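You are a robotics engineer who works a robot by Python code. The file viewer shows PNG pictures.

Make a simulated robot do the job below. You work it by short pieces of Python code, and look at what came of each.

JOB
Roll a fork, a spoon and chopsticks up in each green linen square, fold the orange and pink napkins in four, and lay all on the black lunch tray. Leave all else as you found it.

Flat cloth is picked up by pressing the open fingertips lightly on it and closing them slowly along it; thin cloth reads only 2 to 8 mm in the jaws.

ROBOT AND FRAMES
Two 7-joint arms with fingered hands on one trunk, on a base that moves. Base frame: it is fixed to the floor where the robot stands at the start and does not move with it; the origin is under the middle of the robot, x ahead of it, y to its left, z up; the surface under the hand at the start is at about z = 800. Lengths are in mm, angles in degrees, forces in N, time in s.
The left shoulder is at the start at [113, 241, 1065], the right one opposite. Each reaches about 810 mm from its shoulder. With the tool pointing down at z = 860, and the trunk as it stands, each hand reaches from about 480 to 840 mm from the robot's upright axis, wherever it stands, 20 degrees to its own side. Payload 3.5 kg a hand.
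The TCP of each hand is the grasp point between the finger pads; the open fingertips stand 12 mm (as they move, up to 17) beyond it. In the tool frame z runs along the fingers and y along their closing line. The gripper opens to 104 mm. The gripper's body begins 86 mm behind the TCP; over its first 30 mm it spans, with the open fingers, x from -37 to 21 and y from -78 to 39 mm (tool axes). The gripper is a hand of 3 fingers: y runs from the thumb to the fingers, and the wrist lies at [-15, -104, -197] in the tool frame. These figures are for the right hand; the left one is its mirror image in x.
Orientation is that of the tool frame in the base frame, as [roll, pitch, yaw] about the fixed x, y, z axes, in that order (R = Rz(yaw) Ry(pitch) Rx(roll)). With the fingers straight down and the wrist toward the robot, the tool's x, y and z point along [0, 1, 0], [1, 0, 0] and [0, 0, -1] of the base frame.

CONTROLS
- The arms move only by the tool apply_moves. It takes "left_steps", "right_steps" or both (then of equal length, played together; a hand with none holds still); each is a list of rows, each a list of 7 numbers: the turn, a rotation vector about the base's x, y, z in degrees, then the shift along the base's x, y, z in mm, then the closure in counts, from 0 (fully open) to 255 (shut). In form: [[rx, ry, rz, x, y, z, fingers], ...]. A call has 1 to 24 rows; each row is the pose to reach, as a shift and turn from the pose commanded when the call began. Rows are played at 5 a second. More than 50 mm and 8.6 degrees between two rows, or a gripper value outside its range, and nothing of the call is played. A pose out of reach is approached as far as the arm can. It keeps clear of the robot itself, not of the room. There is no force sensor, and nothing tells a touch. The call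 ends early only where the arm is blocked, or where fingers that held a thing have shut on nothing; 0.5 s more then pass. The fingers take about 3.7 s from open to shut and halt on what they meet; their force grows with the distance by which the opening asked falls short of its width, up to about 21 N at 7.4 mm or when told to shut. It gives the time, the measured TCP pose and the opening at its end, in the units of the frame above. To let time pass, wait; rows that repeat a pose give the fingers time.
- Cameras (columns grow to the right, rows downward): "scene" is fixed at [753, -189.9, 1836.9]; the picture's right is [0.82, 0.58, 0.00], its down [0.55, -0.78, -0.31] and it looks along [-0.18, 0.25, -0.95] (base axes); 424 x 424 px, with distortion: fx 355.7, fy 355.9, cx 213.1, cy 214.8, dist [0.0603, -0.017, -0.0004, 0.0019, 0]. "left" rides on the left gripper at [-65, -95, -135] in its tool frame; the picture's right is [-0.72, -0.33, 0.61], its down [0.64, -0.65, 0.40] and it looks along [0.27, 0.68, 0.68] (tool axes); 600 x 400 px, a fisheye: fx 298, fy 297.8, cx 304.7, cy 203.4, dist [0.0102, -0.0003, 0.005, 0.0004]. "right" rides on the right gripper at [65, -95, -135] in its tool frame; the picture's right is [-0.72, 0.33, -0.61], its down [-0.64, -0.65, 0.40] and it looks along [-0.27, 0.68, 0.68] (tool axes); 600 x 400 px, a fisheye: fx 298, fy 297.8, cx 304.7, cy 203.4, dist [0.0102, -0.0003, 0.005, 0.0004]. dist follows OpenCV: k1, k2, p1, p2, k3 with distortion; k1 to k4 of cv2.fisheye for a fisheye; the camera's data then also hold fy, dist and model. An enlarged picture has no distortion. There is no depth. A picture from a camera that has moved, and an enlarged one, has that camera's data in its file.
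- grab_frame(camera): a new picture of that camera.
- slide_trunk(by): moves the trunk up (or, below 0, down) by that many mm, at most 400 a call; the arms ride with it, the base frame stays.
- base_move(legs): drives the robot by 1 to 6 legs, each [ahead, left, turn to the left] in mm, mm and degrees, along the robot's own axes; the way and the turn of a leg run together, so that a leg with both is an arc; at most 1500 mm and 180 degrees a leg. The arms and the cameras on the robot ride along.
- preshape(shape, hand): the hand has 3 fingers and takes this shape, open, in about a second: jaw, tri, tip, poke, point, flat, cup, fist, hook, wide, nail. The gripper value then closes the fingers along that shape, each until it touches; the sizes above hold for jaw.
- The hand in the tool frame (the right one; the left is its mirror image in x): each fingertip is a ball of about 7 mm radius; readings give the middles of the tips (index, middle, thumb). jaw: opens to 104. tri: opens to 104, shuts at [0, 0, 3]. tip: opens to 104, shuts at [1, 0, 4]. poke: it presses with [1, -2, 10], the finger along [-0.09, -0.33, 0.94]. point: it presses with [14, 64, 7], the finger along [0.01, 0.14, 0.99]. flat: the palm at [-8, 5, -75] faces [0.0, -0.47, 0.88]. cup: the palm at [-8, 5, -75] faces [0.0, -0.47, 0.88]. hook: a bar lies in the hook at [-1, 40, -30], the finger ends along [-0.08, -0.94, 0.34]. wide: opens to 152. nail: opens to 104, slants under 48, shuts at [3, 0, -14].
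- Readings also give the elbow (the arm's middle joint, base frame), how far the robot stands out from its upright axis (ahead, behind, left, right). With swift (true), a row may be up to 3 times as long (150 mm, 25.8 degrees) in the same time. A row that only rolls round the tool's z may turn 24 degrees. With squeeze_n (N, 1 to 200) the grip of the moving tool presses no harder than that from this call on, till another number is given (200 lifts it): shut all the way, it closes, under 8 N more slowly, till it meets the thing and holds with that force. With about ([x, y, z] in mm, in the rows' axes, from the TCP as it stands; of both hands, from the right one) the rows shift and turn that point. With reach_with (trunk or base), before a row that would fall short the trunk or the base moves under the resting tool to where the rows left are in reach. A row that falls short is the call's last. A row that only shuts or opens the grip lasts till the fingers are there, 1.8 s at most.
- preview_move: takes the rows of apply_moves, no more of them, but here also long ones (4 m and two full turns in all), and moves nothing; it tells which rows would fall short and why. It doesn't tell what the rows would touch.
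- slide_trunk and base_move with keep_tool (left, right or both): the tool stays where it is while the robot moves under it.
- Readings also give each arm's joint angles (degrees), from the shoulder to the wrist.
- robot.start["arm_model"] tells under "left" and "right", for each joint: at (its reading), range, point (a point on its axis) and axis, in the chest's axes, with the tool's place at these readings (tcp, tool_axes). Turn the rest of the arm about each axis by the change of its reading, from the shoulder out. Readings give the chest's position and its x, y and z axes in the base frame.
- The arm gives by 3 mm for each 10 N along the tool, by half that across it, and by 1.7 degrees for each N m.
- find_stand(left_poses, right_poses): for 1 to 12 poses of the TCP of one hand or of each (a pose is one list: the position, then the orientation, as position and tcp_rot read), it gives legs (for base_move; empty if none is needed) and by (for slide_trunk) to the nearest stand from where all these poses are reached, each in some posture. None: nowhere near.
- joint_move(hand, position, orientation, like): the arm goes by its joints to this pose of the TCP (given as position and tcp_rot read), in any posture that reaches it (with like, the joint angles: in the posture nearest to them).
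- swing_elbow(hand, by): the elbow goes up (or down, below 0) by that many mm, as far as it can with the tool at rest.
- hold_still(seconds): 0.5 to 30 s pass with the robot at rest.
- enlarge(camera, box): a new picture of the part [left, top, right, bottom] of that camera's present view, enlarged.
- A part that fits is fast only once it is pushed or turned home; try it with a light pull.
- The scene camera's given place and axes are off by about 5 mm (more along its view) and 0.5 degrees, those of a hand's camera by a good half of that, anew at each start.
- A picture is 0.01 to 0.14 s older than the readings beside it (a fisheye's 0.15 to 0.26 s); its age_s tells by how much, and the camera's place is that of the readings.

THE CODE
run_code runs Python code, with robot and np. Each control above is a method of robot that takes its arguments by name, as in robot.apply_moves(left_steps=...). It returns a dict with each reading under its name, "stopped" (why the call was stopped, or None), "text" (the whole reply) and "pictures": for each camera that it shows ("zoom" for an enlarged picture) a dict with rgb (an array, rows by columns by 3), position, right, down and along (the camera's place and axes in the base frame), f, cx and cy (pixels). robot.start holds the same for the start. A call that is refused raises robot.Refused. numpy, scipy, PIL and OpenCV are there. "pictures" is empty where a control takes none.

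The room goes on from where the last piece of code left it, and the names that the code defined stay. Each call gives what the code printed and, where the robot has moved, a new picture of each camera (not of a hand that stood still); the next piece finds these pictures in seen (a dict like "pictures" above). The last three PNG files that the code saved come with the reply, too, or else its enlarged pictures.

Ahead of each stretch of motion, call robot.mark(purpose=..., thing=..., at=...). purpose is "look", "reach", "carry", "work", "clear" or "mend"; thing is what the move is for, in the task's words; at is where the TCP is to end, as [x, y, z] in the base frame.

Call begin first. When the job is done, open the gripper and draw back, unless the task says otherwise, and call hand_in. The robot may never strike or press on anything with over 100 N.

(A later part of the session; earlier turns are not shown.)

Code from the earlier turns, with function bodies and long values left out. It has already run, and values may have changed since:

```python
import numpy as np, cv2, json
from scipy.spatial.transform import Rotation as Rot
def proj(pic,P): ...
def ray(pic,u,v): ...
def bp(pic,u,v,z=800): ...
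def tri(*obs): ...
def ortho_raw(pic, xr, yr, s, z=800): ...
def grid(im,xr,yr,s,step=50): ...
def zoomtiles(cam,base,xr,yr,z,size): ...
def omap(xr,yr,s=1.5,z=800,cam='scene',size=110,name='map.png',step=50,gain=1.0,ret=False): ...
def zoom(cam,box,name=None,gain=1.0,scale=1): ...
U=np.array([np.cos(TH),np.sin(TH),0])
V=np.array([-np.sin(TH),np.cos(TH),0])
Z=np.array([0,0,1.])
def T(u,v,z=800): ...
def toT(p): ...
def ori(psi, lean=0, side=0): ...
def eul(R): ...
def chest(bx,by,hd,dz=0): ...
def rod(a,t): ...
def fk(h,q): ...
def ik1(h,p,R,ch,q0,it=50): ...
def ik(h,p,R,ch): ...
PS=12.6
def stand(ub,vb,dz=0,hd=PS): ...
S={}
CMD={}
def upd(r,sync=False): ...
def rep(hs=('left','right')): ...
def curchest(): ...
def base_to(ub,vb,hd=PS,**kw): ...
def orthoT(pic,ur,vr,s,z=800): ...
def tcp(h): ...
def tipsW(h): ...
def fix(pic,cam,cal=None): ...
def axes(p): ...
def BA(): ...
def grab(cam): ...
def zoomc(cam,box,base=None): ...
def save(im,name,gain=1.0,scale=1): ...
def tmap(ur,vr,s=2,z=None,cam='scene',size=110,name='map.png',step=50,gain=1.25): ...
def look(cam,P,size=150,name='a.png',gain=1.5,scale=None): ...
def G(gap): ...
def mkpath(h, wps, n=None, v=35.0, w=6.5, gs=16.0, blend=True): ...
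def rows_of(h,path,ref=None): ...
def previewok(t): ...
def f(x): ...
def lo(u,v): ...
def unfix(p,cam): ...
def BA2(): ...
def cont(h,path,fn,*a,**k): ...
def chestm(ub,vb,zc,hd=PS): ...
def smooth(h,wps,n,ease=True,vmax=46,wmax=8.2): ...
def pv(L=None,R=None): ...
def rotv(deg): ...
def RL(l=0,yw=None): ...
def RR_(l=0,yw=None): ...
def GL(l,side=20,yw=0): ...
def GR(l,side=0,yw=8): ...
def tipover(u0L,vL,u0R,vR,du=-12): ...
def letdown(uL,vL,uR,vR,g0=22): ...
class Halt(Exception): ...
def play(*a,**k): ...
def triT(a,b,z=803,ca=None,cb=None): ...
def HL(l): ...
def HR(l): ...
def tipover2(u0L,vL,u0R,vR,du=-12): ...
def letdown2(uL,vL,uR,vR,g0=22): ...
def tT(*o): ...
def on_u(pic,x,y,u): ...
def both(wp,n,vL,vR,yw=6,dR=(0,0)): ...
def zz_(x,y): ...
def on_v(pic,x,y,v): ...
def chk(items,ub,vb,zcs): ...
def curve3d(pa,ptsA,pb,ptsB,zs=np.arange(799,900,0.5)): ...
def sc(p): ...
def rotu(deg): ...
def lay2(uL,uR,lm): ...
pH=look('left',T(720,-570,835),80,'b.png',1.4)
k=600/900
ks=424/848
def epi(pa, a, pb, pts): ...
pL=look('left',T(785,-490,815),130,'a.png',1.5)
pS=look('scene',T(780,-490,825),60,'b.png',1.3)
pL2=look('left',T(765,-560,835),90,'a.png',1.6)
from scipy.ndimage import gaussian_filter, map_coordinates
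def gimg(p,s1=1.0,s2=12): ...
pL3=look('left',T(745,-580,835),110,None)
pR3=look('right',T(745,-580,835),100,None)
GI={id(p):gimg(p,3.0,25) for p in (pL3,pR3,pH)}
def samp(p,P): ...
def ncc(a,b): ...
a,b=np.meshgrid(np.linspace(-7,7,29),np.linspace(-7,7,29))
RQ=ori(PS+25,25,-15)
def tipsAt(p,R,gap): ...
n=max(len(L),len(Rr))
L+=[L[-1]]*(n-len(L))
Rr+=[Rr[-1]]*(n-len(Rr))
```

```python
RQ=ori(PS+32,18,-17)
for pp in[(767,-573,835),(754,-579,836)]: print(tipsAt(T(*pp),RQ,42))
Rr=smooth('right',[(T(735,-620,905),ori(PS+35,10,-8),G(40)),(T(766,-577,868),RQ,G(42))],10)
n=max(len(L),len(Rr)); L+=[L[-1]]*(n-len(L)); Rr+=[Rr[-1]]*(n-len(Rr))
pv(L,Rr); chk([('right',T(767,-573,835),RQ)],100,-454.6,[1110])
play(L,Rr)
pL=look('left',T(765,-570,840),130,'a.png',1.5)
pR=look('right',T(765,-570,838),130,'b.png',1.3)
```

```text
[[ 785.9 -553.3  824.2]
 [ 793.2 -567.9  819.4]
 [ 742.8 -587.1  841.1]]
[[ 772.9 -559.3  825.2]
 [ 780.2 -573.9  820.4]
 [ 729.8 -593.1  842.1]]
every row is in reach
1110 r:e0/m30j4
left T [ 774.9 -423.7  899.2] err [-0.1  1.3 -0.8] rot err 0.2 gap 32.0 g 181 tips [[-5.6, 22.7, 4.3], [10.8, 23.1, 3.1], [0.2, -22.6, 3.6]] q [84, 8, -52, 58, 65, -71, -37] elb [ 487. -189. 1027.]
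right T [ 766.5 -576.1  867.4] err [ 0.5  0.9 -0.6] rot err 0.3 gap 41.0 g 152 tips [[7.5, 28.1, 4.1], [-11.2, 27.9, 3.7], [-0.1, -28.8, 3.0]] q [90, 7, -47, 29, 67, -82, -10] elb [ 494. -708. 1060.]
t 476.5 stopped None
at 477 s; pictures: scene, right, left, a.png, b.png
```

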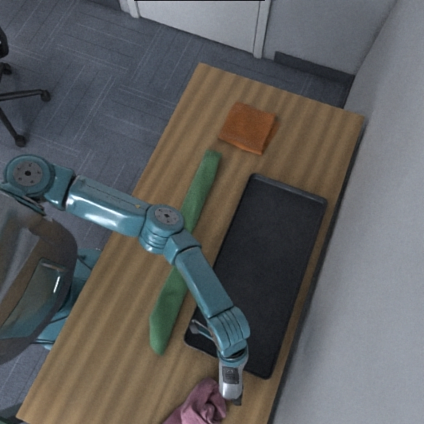

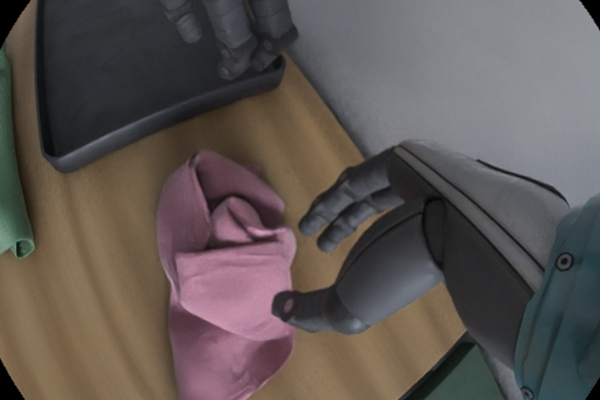

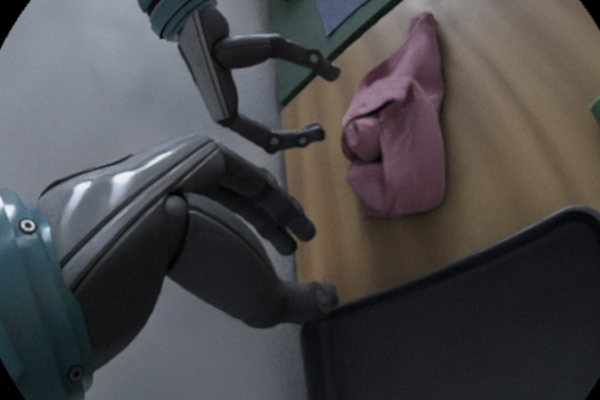

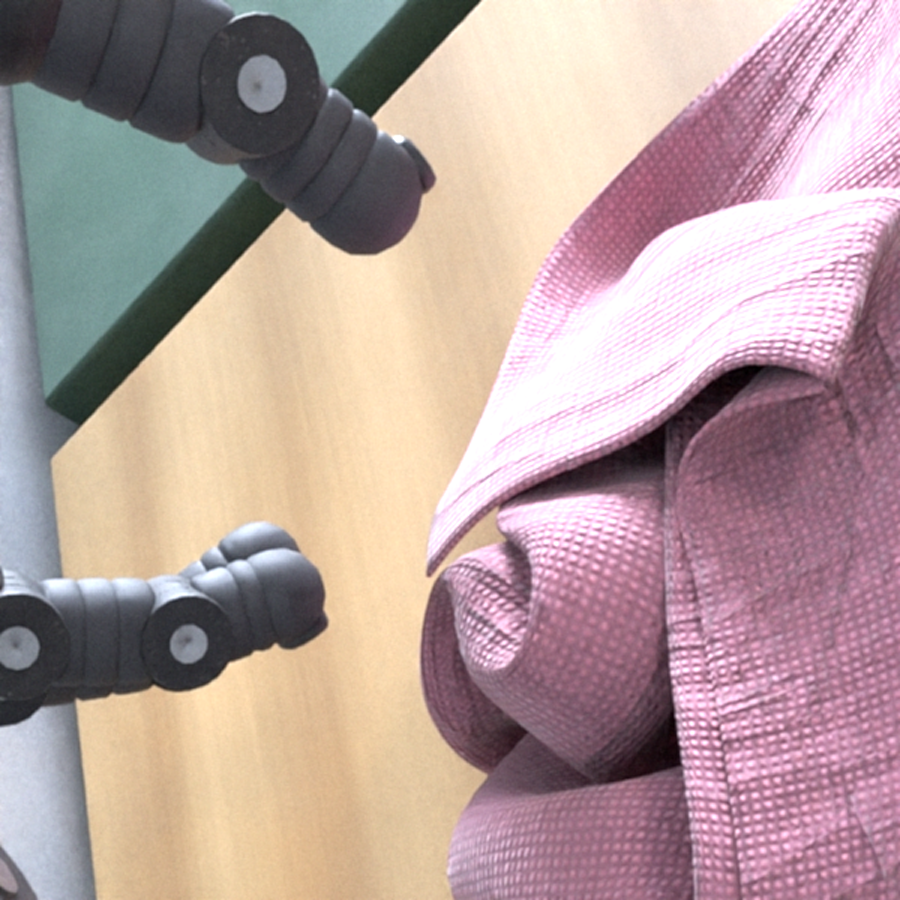

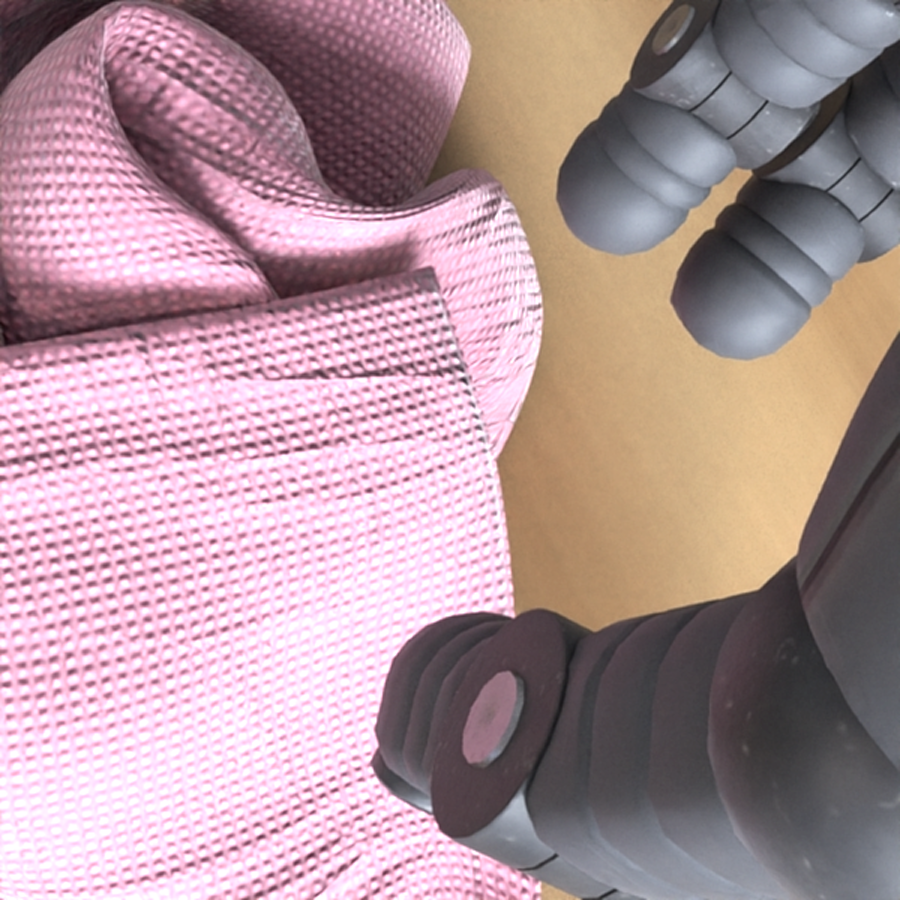

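```python
print('Q',tT((pL,428*k,575*k),(pR,433*k,268*k)))
for a in[(470,172),(520,215),(543,320),(525,400),(497,460)]:
    print(a,[np.round(toT(bp(pR,a[0]*k,a[1]*k,z)),0).tolist() for z in(820,830,840)])
for a in[(422,660),(445,570),(480,547),(505,540)]:
    print('L',a,[np.round(toT(bp(pL,a[0]*k,a[1]*k,z)),0).tolist() for z in(820,830,840)])
h2R=[(433,268),(465,370),(497,470),(513,610),(540,890)]
for a in[(440,505),(470,440),(500,370),(530,295)]: print('hem2',epi(pL,a,pR,h2R))
```

```text
Q (array([ 768.2, -554.3,  841.2]), [1.1, 1.1])
(470, 172) [[785.0, -543.0, 820.0], [782.0, -545.0, 830.0], [779.0, -546.0, 840.0]]
(520, 215) [[788.0, -551.0, 820.0], [785.0, -552.0, 830.0], [781.0, -553.0, 840.0]]
(543, 320) [[784.0, -563.0, 820.0], [781.0, -564.0, 830.0], [777.0, -565.0, 840.0]]
(525, 400) [[777.0, -570.0, 820.0], [774.0, -571.0, 830.0], [771.0, -571.0, 840.0]]
(497, 460) [[770.0, -575.0, 820.0], [768.0, -575.0, 830.0], [765.0, -575.0, 840.0]]
L (422, 660) [[786.0, -562.0, 820.0], [779.0, -552.0, 830.0], [772.0, -542.0, 840.0]]
L (445, 570) [[777.0, -576.0, 820.0], [771.0, -565.0, 830.0], [765.0, -554.0, 840.0]]
L (480, 547) [[770.0, -575.0, 820.0], [764.0, -564.0, 830.0], [758.0, -553.0, 840.0]]
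L (505, 540) [[765.0, -572.0, 820.0], [759.0, -562.0, 830.0], [753.0, -551.0, 840.0]]
hem2 (array([ 766.6, -573.6,  833.7]), 0.0, array([490.33333333, 449.16666667]))
hem2 (array([ 761.9, -588.6,  827.3]), 0.0, array([511.66666667, 598.33333333]))
hem2 (array([ 756. , -603.6,  822.2]), 0.2, array([526.5, 750. ]))
hem2 (array([ 749.4, -617.2,  819.1]), 1.2, array([540., 890.]))
at 477 s; pictures: none, as the robot has not moved
```

```python
RQ=ori(PS+12,16,-17)
for pp in[(758,-595,827),(743,-595,827)]: print(tipsAt(T(*pp),RQ,42))
Rr=smooth('right',[(T(760,-593,848),RQ,None),(T(757,-595,830),RQ,None),(T(743,-595,827),RQ,None)],10)
pv(None,Rr); play(None,Rr)
pL=look('left',T(755,-585,830),110,'a.png',1.5)
pR=look('right',T(750,-590,828),130,'b.png',1.3)
```

```text
[[ 782.8 -582.9  817.1]
 [ 784.9 -599.   812.3]
 [ 730.2 -600.   832.1]]
[[ 767.8 -582.9  817.1]
 [ 769.9 -599.   812.3]
 [ 715.2 -600.   832.1]]
every row is in reach
right T [ 743.4 -593.6  826.2] err [ 0.4  1.4 -0.8] rot err 0.2 gap 41.0 g 152 tips [[7.5, 28.1, 4.1], [-11.2, 27.9, 3.7], [-0.1, -28.8, 3.0]] q [74, 21, -47, 64, 59, -79, 24] elb [ 457. -784.  984.]
t 478.9 stopped None
at 479 s; pictures: scene, right, a.png, b.png
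```

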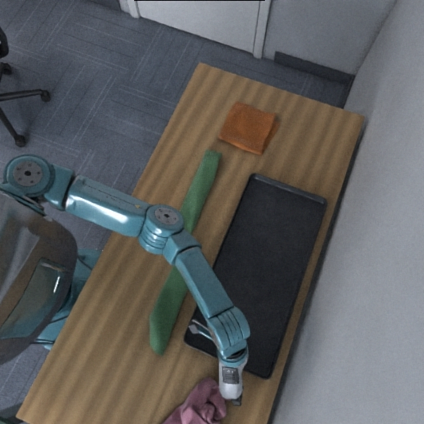

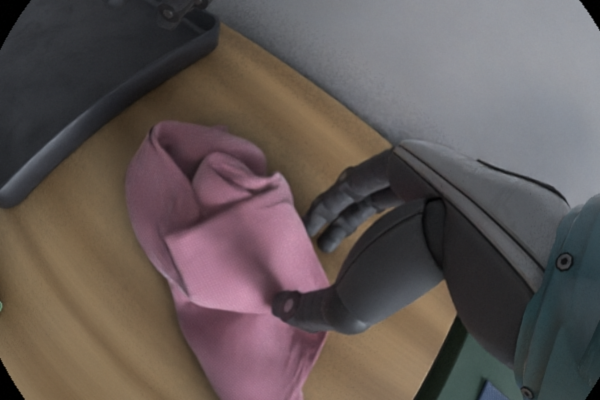

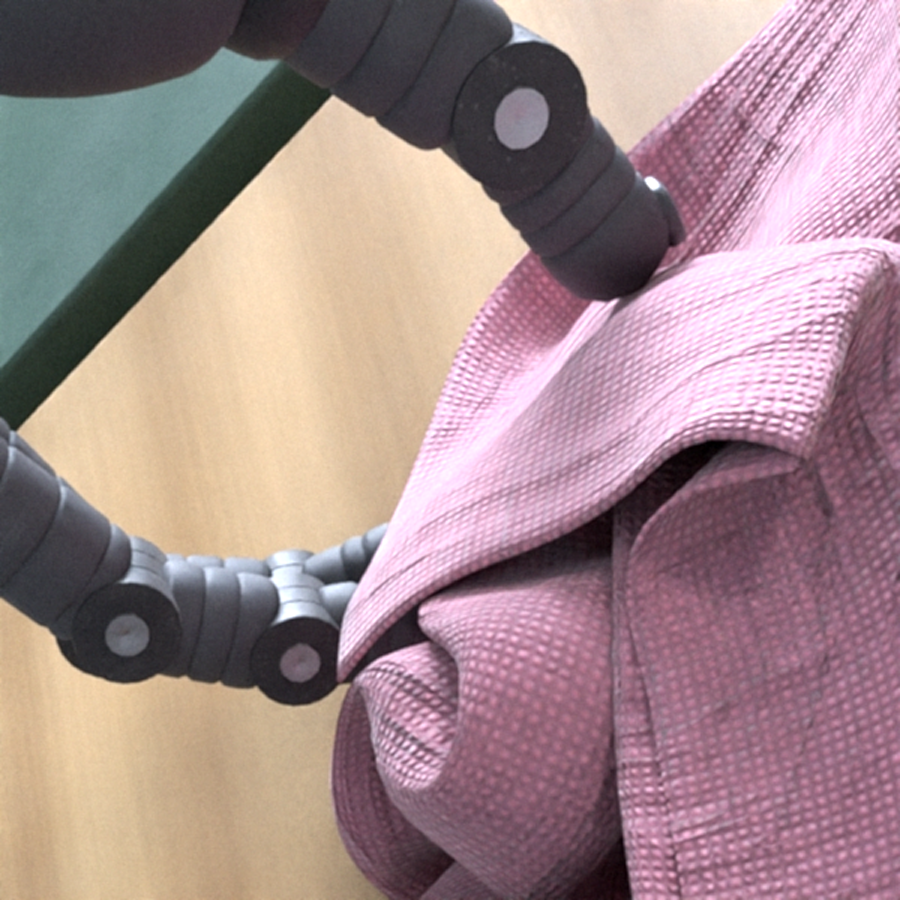

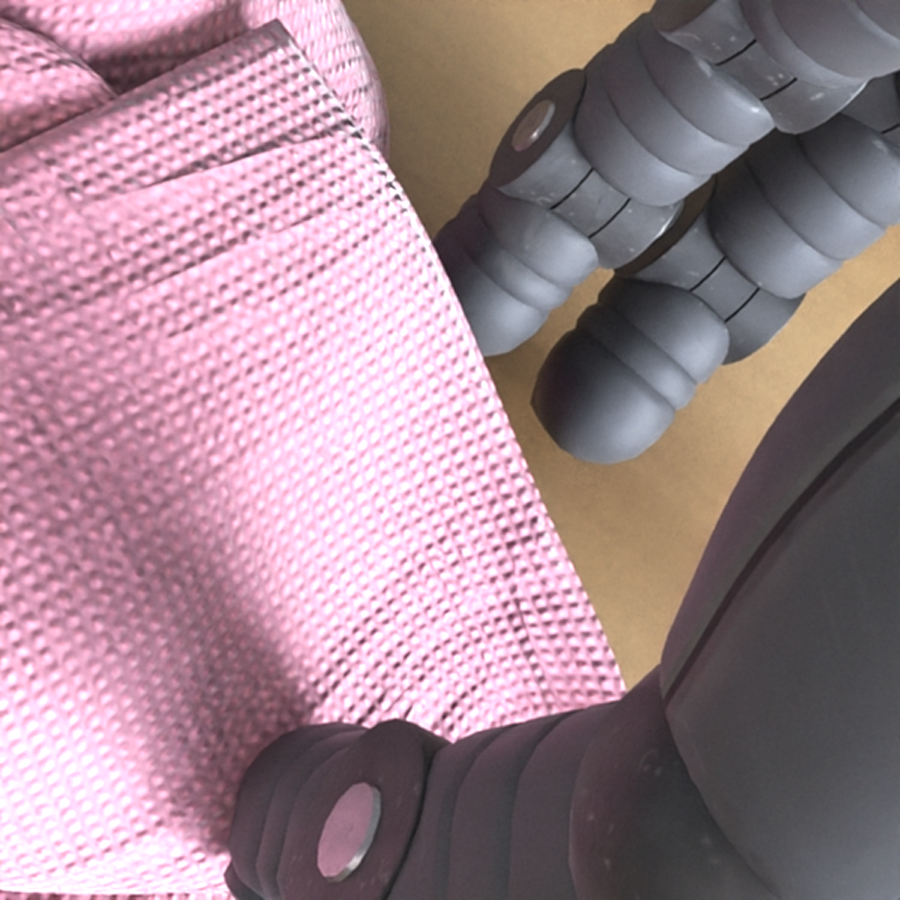

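```python
Rr=mkpath('right',[(T(737,-594,829),None,G(29),4),(T(739,-590,838),None,G(15),4),(T(741,-588,842),None,255,5)])
play(None,Rr,squeeze_n=18)
robot.mark(purpose='work',thing='open out the pink napkin',at=[float(x) for x in T(560,-600,1230)])
Rr=smooth('right',[(T(735,-592,885),ori(PS+12,10,-12),None)],5)
play(None,Rr)
pL=look('left',T(740,-575,860),170,'a.png',1.5)
pR=look('right',T(735,-585,865),220,'b.png',1.3)
```

```text
right T [ 742.  -586.7  841.4] err [ 1.   1.3 -0.6] rot err 0.3 gap 4.7 g 255 tips [[7.1, 8.1, 3.5], [-11.4, 4.4, 2.1], [1.1, -2.9, 0.1]] q [76, 22, -48, 66, 60, -80, 26] elb [ 461. -784.  993.]
t 482.4 stopped None
right T [ 735.3 -590.8  884.4] err [ 0.3  1.2 -0.6] rot err 0.3 gap 1.4 g 255 tips [[5.1, 8.2, 3.8], [-11.4, 4.4, 2.1], [-0.3, -3.3, 1.2]] q [76, 26, -48, 78, 56, -83, 31] elb [ 457. -803. 1000.]
t 483.8 stopped None
at 484 s; pictures: scene, right, a.png, b.png
```

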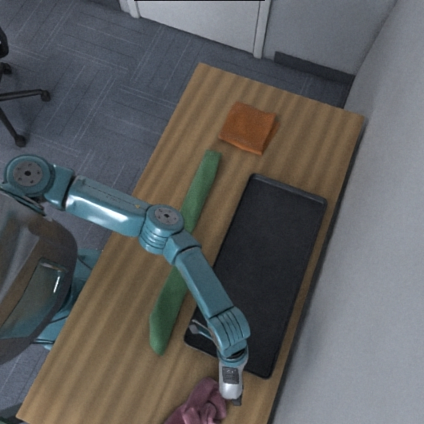

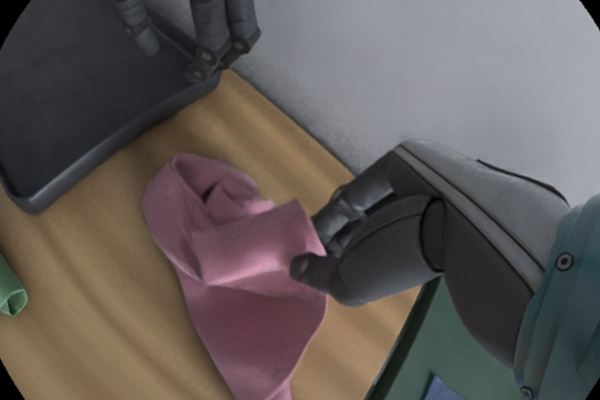

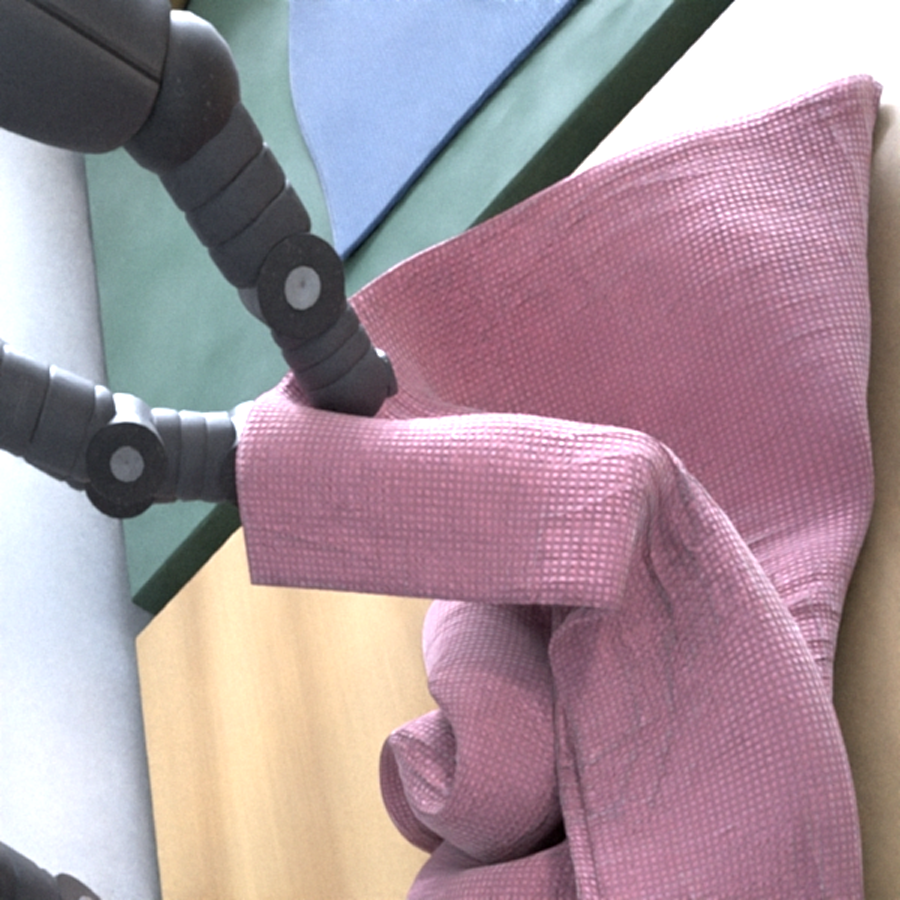

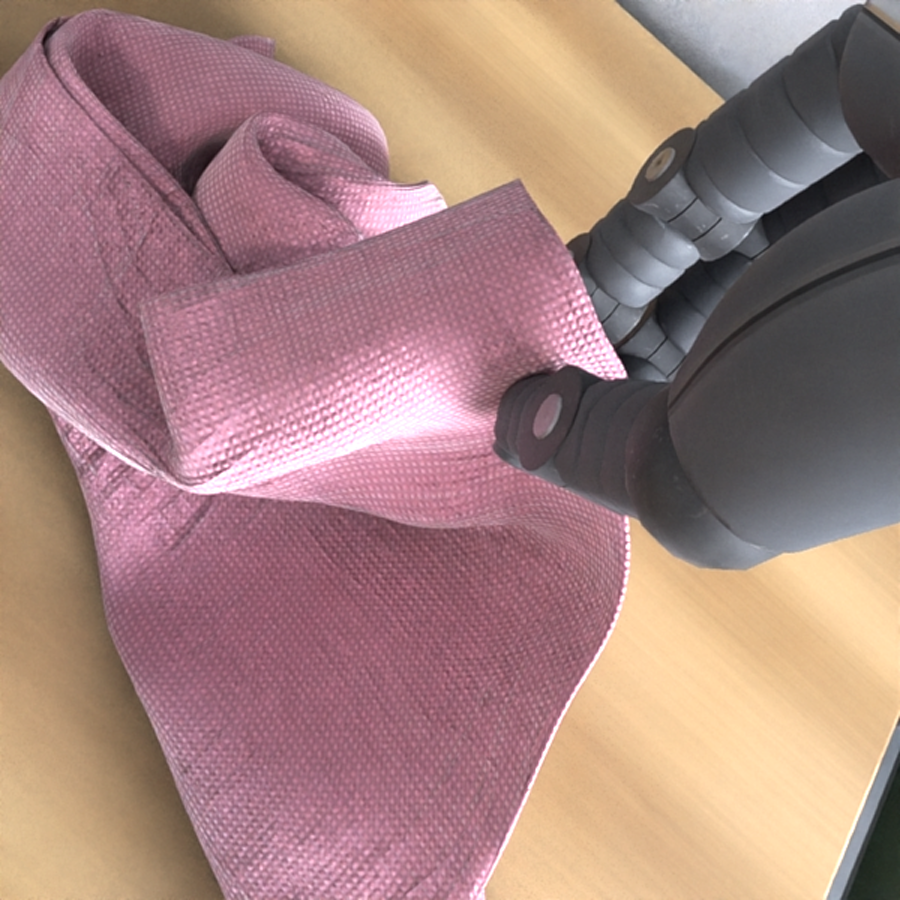

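```python
Rr=smooth('right',[(T(705,-590,950),ori(PS+16,0,-6),None),(T(650,-585,1030),ori(PS+20,-12,0),None)],12)
L=smooth('left',[(T(720,-370,915),ori(PS-62,-5,-8),G(34)),(T(640,-320,930),ori(PS-55,-15,0),G(38))],12)
n=max(len(L),len(Rr)); L+=[L[-1]]*(n-len(L)); Rr+=[Rr[-1]]*(n-len(Rr))
pv(L,Rr); play(L,Rr)
r=upd(robot.slide_trunk(by=190),True); rep(); print(S['chest position'],r['stopped'])
pL=look('left',T(640,-585,1020),380,'a.png',1.5)
```

```text
every row is in reach
left T [ 639.5 -318.4  929.1] err [-0.5  1.6 -0.9] rot err 0.5 gap 38.2 g 162 tips [[-6.3, 25.2, 4.7], [10.8, 25.9, 3.9], [0.3, -25.6, 3.6]] q [60, 43, -36, 112, 73, -68, -6] elb [381. -19. 966.]
right T [ 650.3 -583.6 1028.8] err [ 0.3  1.4 -1.2] rot err 0.3 gap 1.4 g 255 tips [[5.1, 8.2, 3.8], [-11.4, 4.4, 2.1], [-0.3, -3.3, 1.2]] q [82, 37, -44, 119, 52, -93, 42] elb [ 440. -857. 1035.]
t 486.8 stopped None
left T [ 640.5 -319.2 1118.4] err [0. 0. 0.] rot err 0.0 gap 38.2 g 162 tips [[-6.3, 25.2, 4.7], [10.8, 25.9, 3.9], [0.3, -25.6, 3.6]] q [56, 36, -36, 97, 74, -69, -16] elb [ 355.  -49. 1160.]
right T [ 650.4 -583.7 1217.8] err [0. 0. 0.] rot err 0.0 gap 1.4 g 255 tips [[5.1, 8.2, 3.8], [-11.4, 4.4, 2.1], [-0.3, -3.3, 1.2]] q [70, 29, -39, 106, 46, -92, 30] elb [ 400. -822. 1209.]
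t 490.2 stopped None
[216.6, -415.1, 1299.6] None
at 492 s; pictures: scene, right, left, a.png
```

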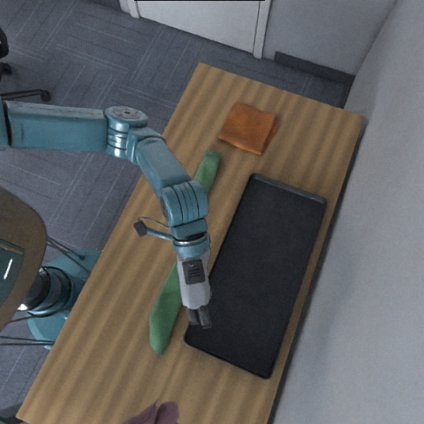

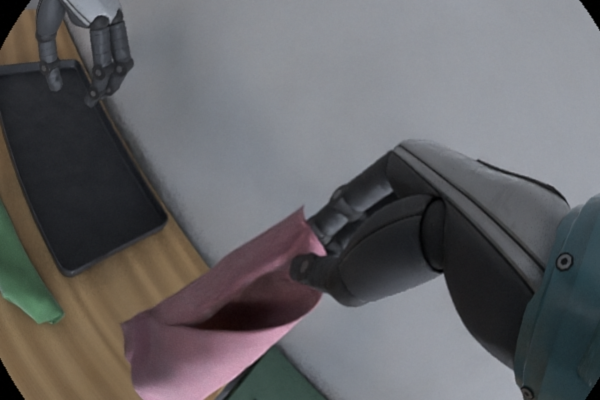

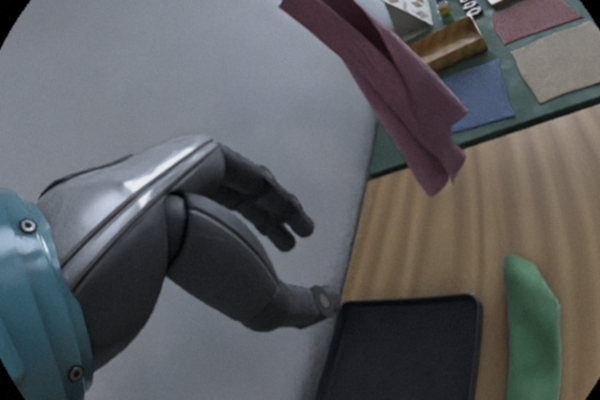

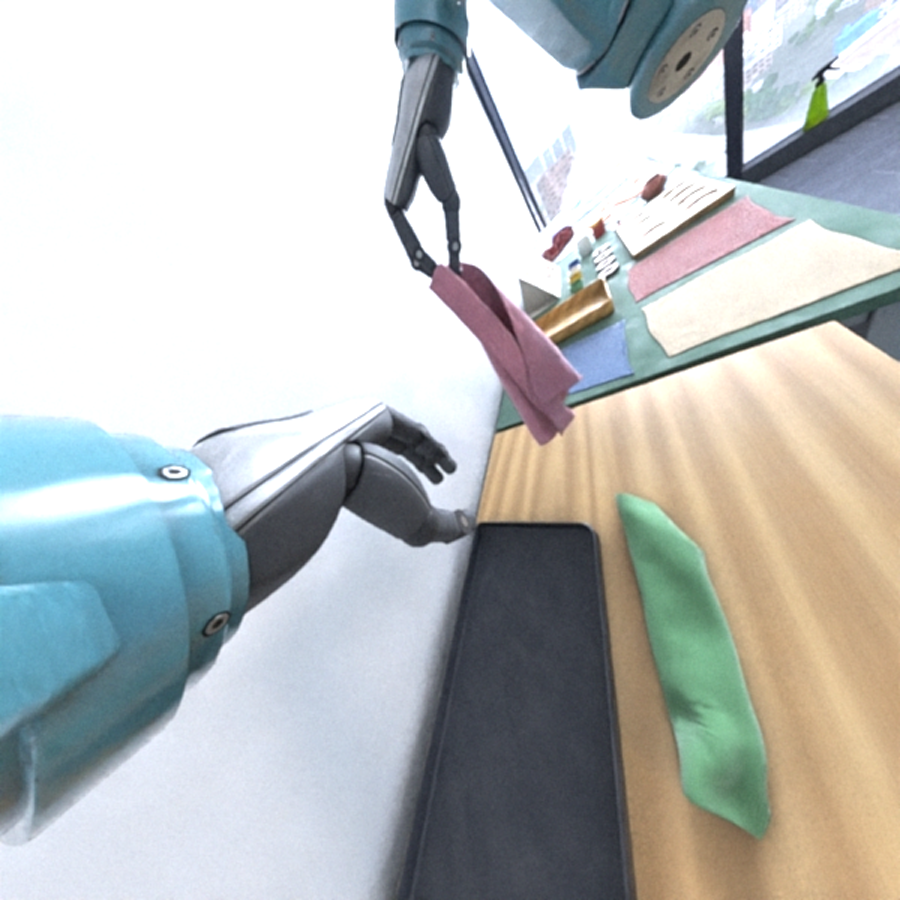

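```python
bl=grab('left'); pL=zoomc('left',[330,30,510,210],bl); save(pL['rgb'],'a.png',2.0,1.5)
br=grab('right'); pR=zoomc('right',[110,190,320,400],br); save(pR['rgb'],'b.png',1.6,1.5)
sb=grab('scene'); pS=zoomc('scene',[115,354,185,424],sb); save(pS['rgb'],'c.png',1.8,2)
```

```text
at 493 s; pictures: a.png, b.png, c.png
```

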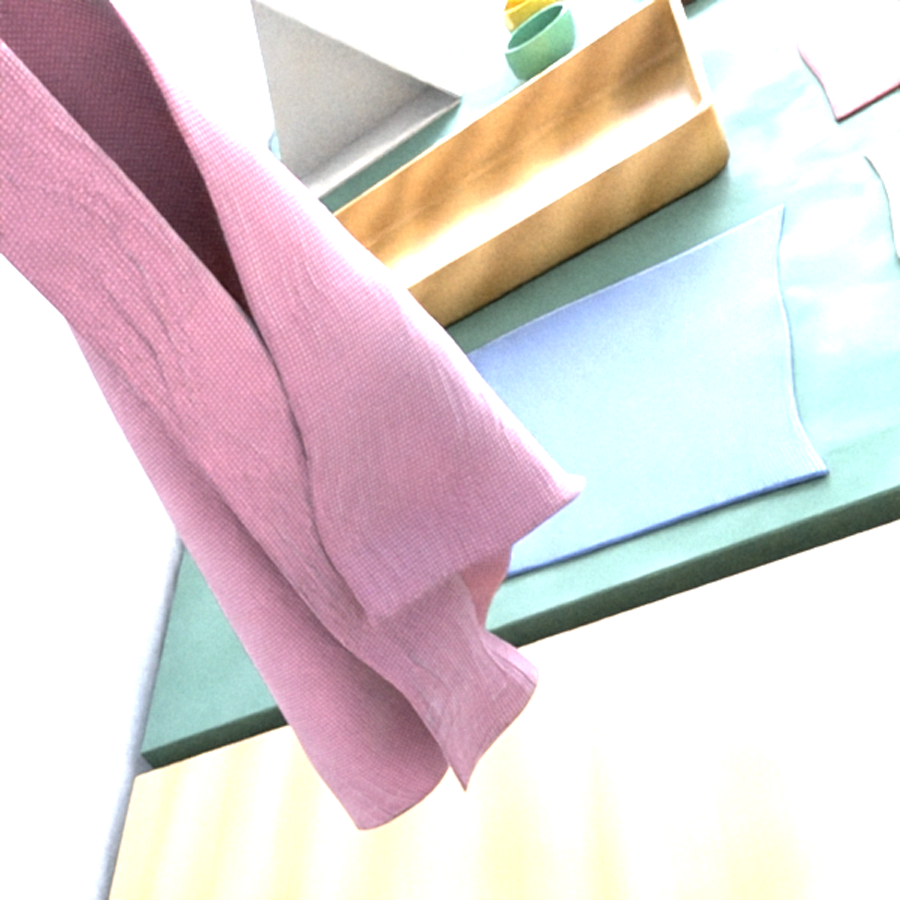

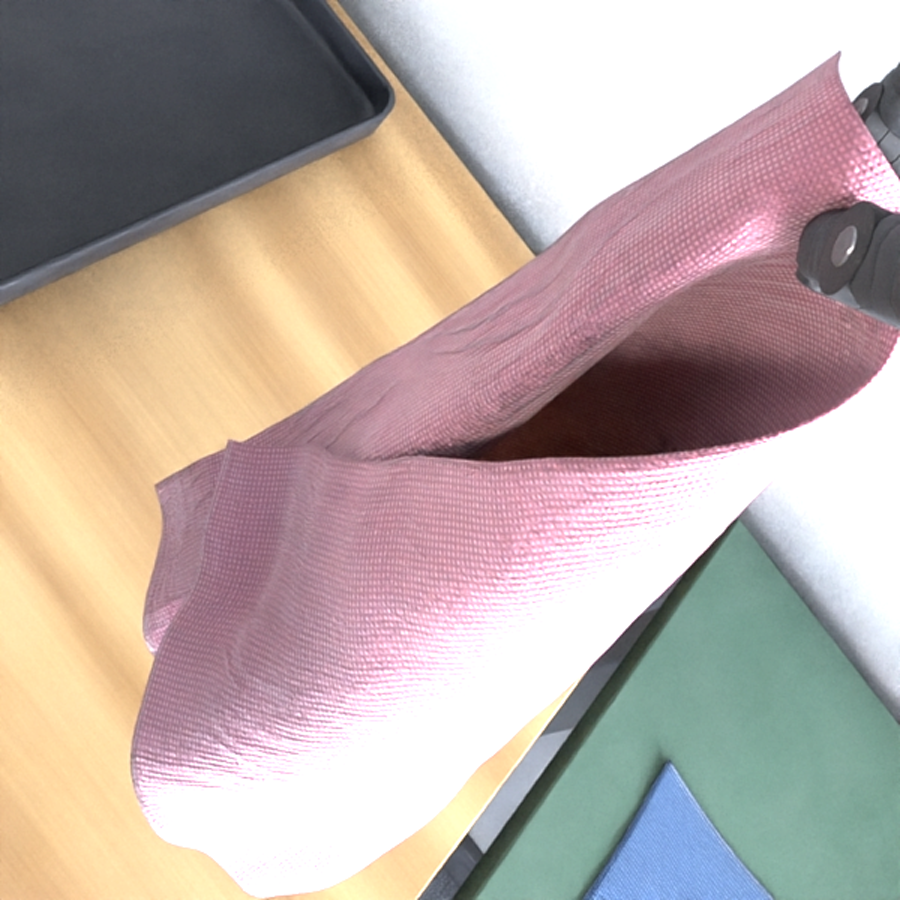

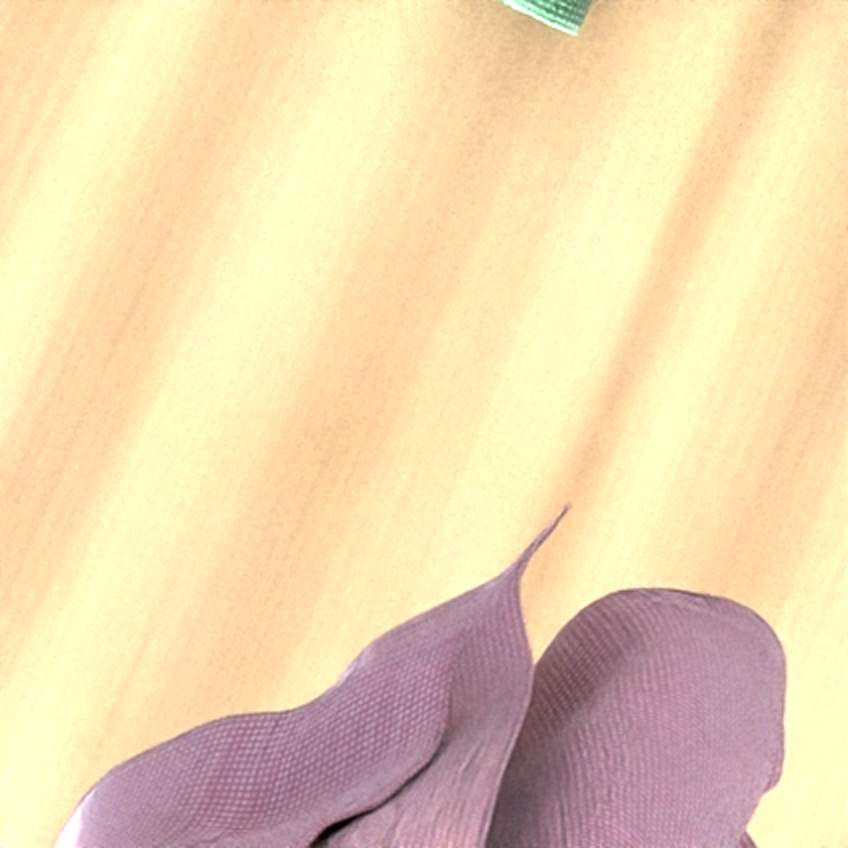

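```python
print('S',tT((pL,372*k,622*k),(pR,231*k,440*k)),tT((pL,372*k,622*k),(pR,231*k,440*k),(pS,465*ks,632*ks)))
print('P',tT((pL,466*k,790*k),(pR,156*k,484*k),(pS,570*ks,505*ks)))
print('Q',np.round(toT(bp(pR,840*k,52*k,1222)),1))
h2R=[(231,440),(300,447),(360,461),(430,455),(490,460),(620,456),(760,440),(860,390)]
for a in[(345,580),(320,535),(305,455),(275,370),(245,290),(205,185),(160,80)]: print('hem2',epi(pL,a,pR,h2R)[:2])
hbR=[(231,440),(212,500),(195,570),(160,640),(133,760),(150,825)]
for a in[(400,607),(440,585),(500,550),(560,510)]: print('bottom S',epi(pL,a,pR,hbR)[:2])
h1R=[(156,484),(230,450),(300,412),(400,350),(530,262),(590,210),(700,140),(840,52)]
for a in[(440,745),(405,695),(350,650),(290,585),(230,505),(160,425),(70,320)]: print('hem1',epi(pL,a,pR,h1R)[:2])
hpR=[(156,484),(161,530),(150,590),(143,630),(152,655)]
for a in[(480,760),(515,720),(536,685)]: print('bottom P',epi(pL,a,pR,hpR)[:2])
print('far lobe',tT((pL,365*k,828*k),(pS,680*ks,592*ks)))
```

```text
S (array([ 629.7, -534.1, 1002.2]), [1.5, 1.5]) (array([ 629.3, -536.2, 1002.5]), [2.0, 2.9, 3.5])
P (array([ 632.3, -527. ,  923.1]), [2.2, 3.1, 2.9])
Q [ 687.7 -556.7 1222. ]
hem2 (array([ 629.9, -539.4, 1017.5]), 0.0)
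hem2 (array([ 631.8, -547.9, 1031.5]), 0.1)
hem2 (array([ 624.2, -552.6, 1057.1]), 0.0)
hem2 (array([ 622. , -563.3, 1081.3]), 0.0)
hem2 (array([ 618.8, -568.3, 1105. ]), 0.1)
hem2 (array([ 616.5, -577.7, 1133. ]), 0.0)
hem2 (array([ 615.2, -586.4, 1160.1]), 0.1)
bottom S (array([ 622.1, -543.9,  995.8]), 0.1)
bottom S (array([ 612.3, -555.9,  989.2]), 0.0)
bottom S (array([ 595.7, -568.3,  984.2]), 0.2)
bottom S (array([ 580.1, -589.4,  974.7]), 0.1)
hem1 (array([ 630. , -527.6,  945.5]), 0.1)
hem1 (array([ 631.8, -531.6,  969.2]), 0.0)
hem1 (array([ 640.2, -536.3,  992.2]), 0.1)
hem1 (array([ 645.6, -540.5, 1023.4]), 0.2)
hem1 (array([ 647.7, -543.8, 1058.3]), 0.2)
hem1 (array([ 652.4, -546.8, 1092.3]), 0.2)
hem1 (array([ 656.8, -549.6, 1133.3]), 0.1)
bottom P (array([ 627.6, -542.2,  917.8]), 0.1)
bottom P (array([ 615.4, -557.3,  917.7]), 0.1)
bottom P (array([ 608.2, -570.5,  919.1]), 0.8)
far lobe (array([ 663.6, -530.6,  917. ]), [8.9, 8.9])
at 493 s; pictures: none, as the robot has not moved
```

```python
tmap((560,720),(-620,-490),6,z=922,cam='scene',size=60,name='a.png',step=10,gain=1.7)
def Rax(zd,yd):
    z=np.array(zd[0]*U+zd[1]*V+zd[2]*Z,float); z/=np.linalg.norm(z)
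    y=np.array(yd[0]*U+yd[1]*V+yd[2]*Z,float); y-=z*(y@z); y/=np.linalg.norm(y)
    return np.stack([np.cross(y,z),y,z],1)
for zd,yd in[((-0.3,-0.95,0),(0.95,-0.3,0)),((-0.3,-0.95,-0.5),(0.95,-0.3,0)),((0,-1,-0.5),(1,0,0)),((-0.3,-0.95,-1),(0.95,-0.3,0))]:
    chk([('left',T(626,-542,938),Rax(zd,yd)),('left',T(640,-490,960),Rax(zd,yd))],100,-454.6,[1300])
```

```text
1300 l:e11/m13j2 l:e1/m9j4
1300 l:e0/m29j2 l:e0/m34j2
1300 l:e0/m38j2 l:e0/m47j2
1300 l:e0/m36j2 l:e0/m42j2
at 493 s; pictures: a.png
```

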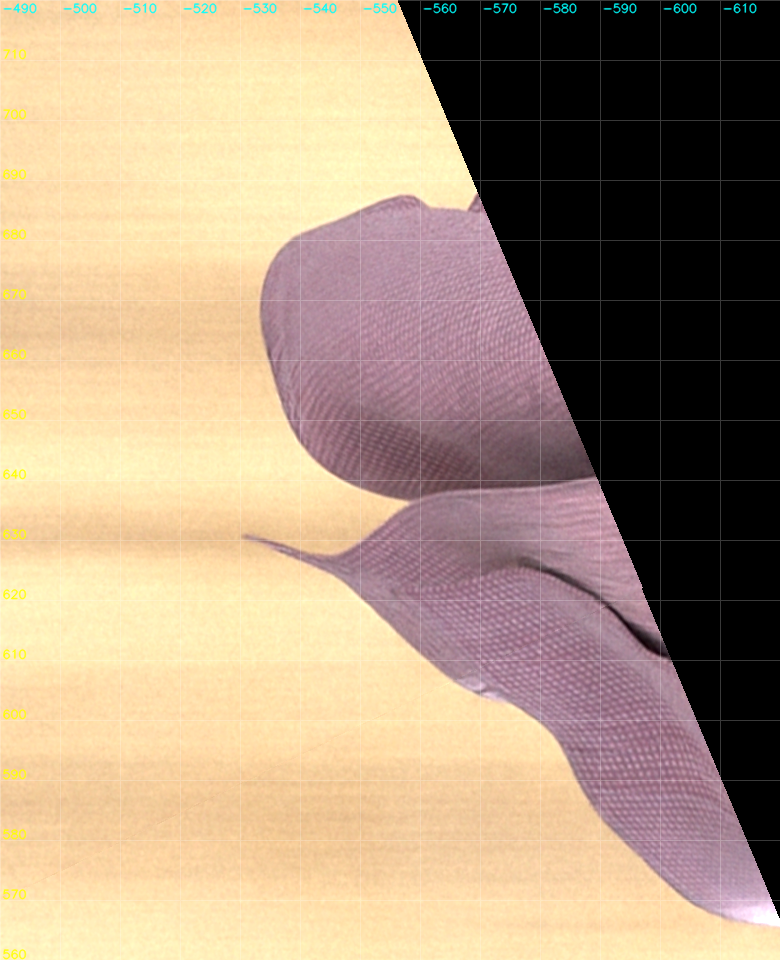

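```python
robot.mark(purpose='reach',thing='second corner of the pink napkin',at=[float(x) for x in T(630,-541,940)])
RP=Rax((0,-1,-0.5),(1,0,0))
L=smooth('left',[(T(625,-400,1020),Rot.from_rotvec(0.55*Rot.from_matrix(RP@CMD['left'][1].T).as_rotvec()).as_matrix()@CMD['left'][1],G(34)),(T(617,-497,962),RP,G(30))],13)
print(len(L)); pv(L,None); play(L,None)
print(np.round([toT(t) for t in tipsW('left')],1))
pL=look('left',T(630,-535,945),170,'a.png',1.8)
pR=look('right',T(630,-525,945),70,'b.png',1.6)
tmap((560,720),(-600,-470),6,z=930,cam='scene',size=60,name='c.png',step=10,gain=1.7)
```

```text
13
every row is in reach
left T [ 616.7 -496.6  962.7] err [-0.3  0.4  0.7] rot err 0.5 gap 31.7 g 181 tips [[-6.1, 21.7, 4.1], [11.3, 22.3, 4.3], [0.1, -23.0, 3.1]] q [26, 11, -35, 85, 51, -33, 41] elb [ 274. -170. 1030.]
t 496.0 stopped None
[[ 638.4 -503.1  966.2]
 [ 639.  -495.4  950.6]
 [ 593.7 -499.2  961.3]]
at 496 s; pictures: scene, left, a.png, b.png, c.png
```

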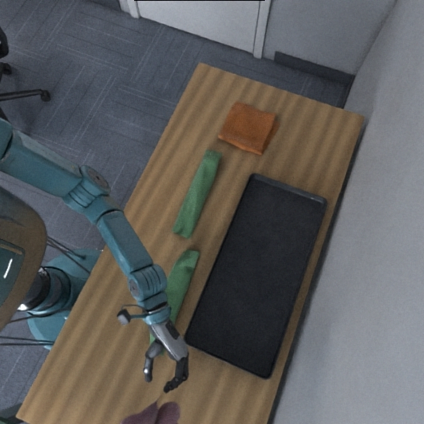

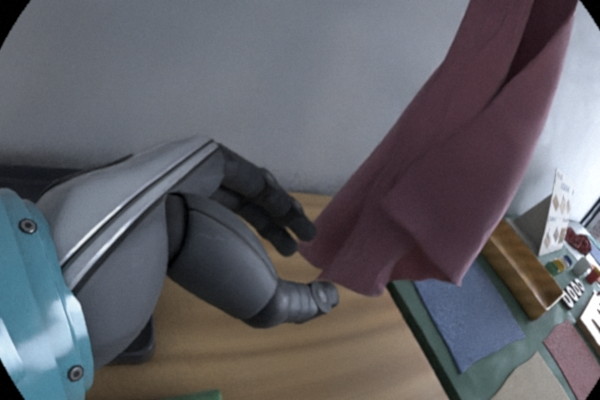

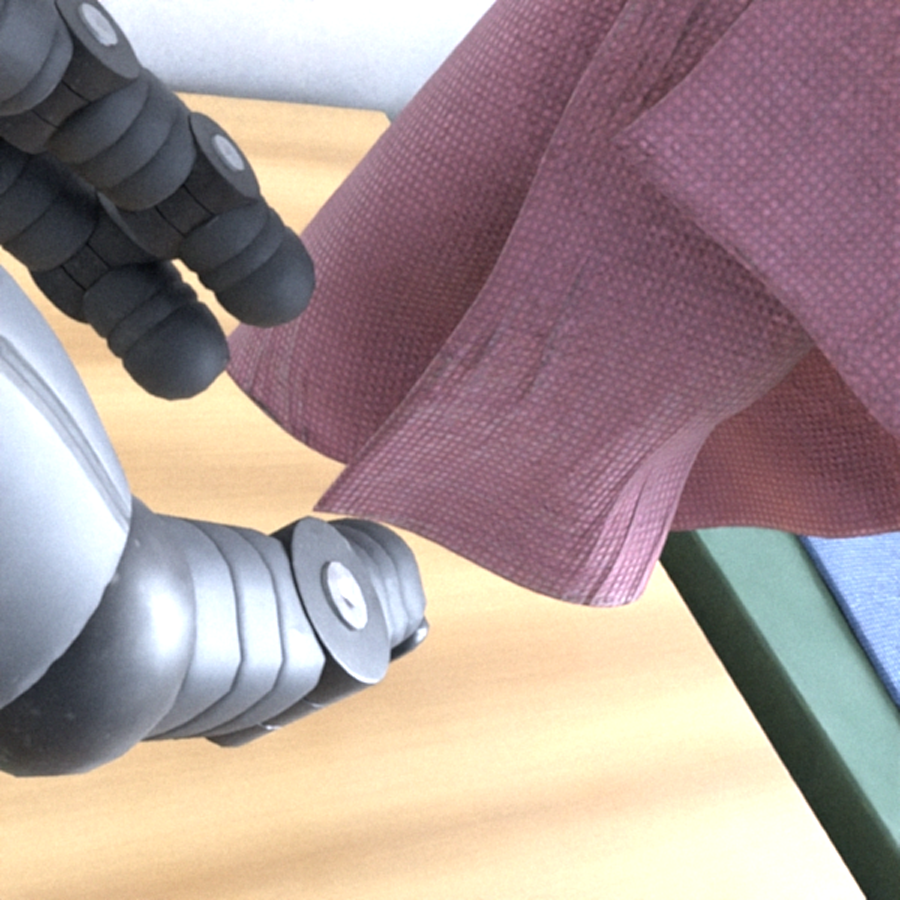

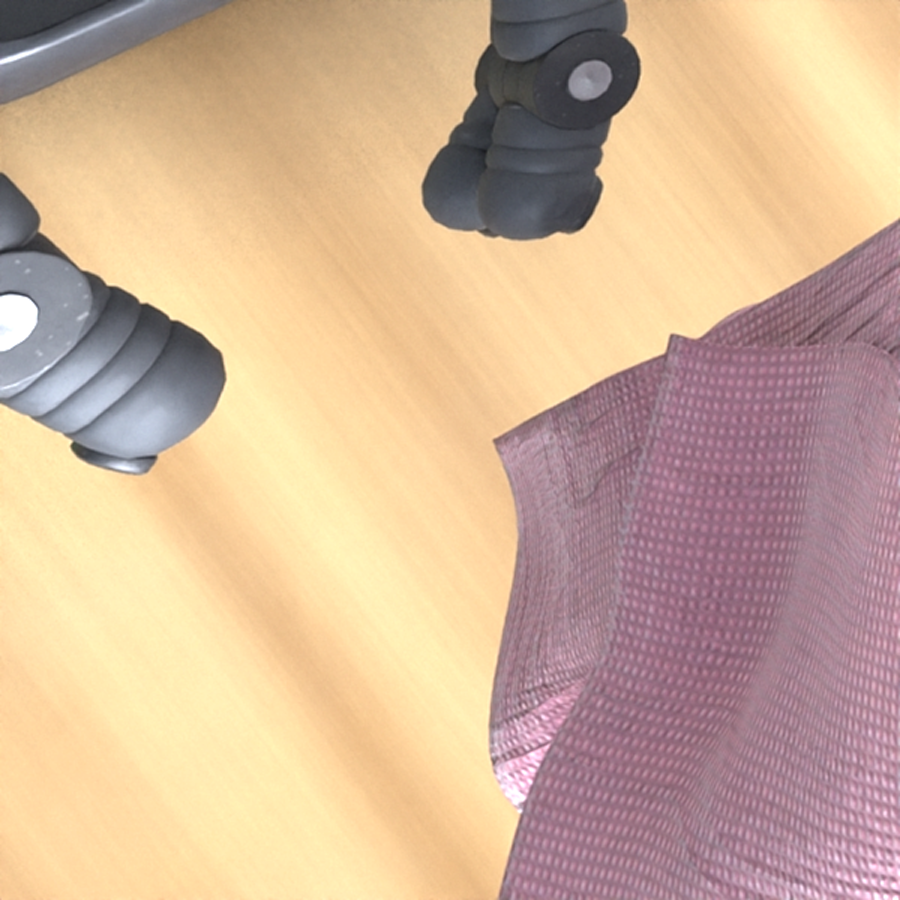

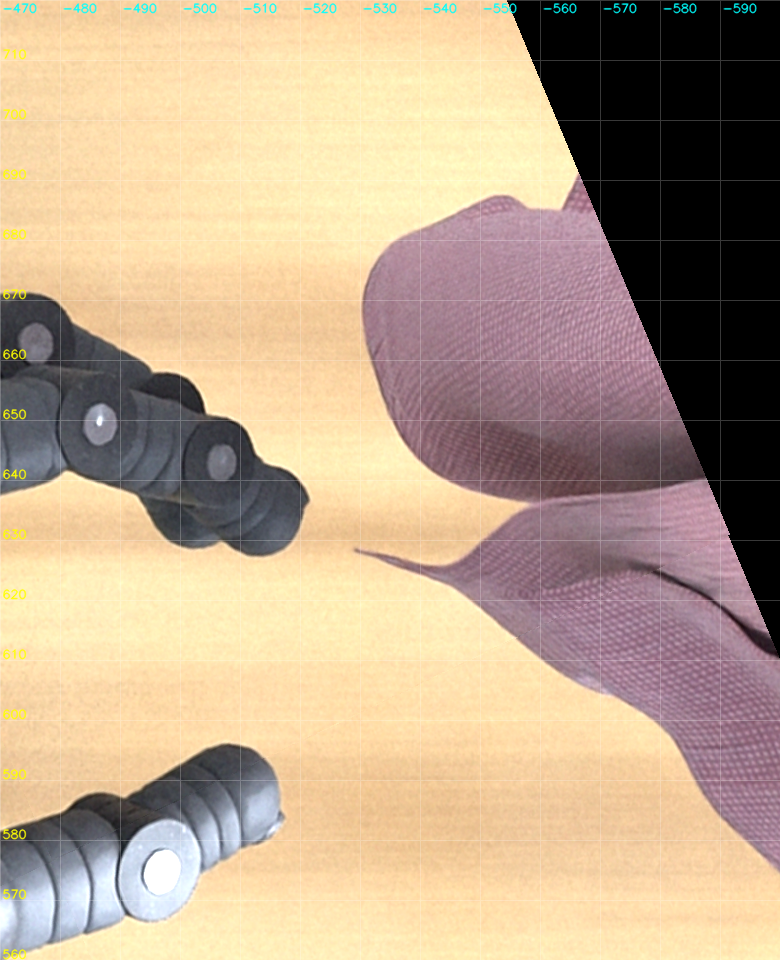

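```python
L=smooth('left',[(T(617.5,-520,951),RP,None),(T(616,-541,940),RP,None)],6)
L=cont('left',L,mkpath,[(T(628,-541,940),None,255,8),(None,None,255,1)])
play(L,None,squeeze_n=18)
pL=look('left',T(630,-541,942),150,'a.png',1.8)
pR=look('right',T(630,-541,945),70,'b.png',1.6)
```

```text
left T [ 627.1 -540.1  940.8] err [-0.9  0.9  0.8] rot err 0.6 gap 0.0 g 255 tips [[-6.2, 4.1, 3.5], [10.7, 3.1, 3.9], [0.0, -7.2, 4.1]] q [30, 6, -41, 74, 51, -26, 41] elb [ 294. -199. 1038.]
t 499.5 stopped None
at 501 s; pictures: scene, left, a.png, b.png
```

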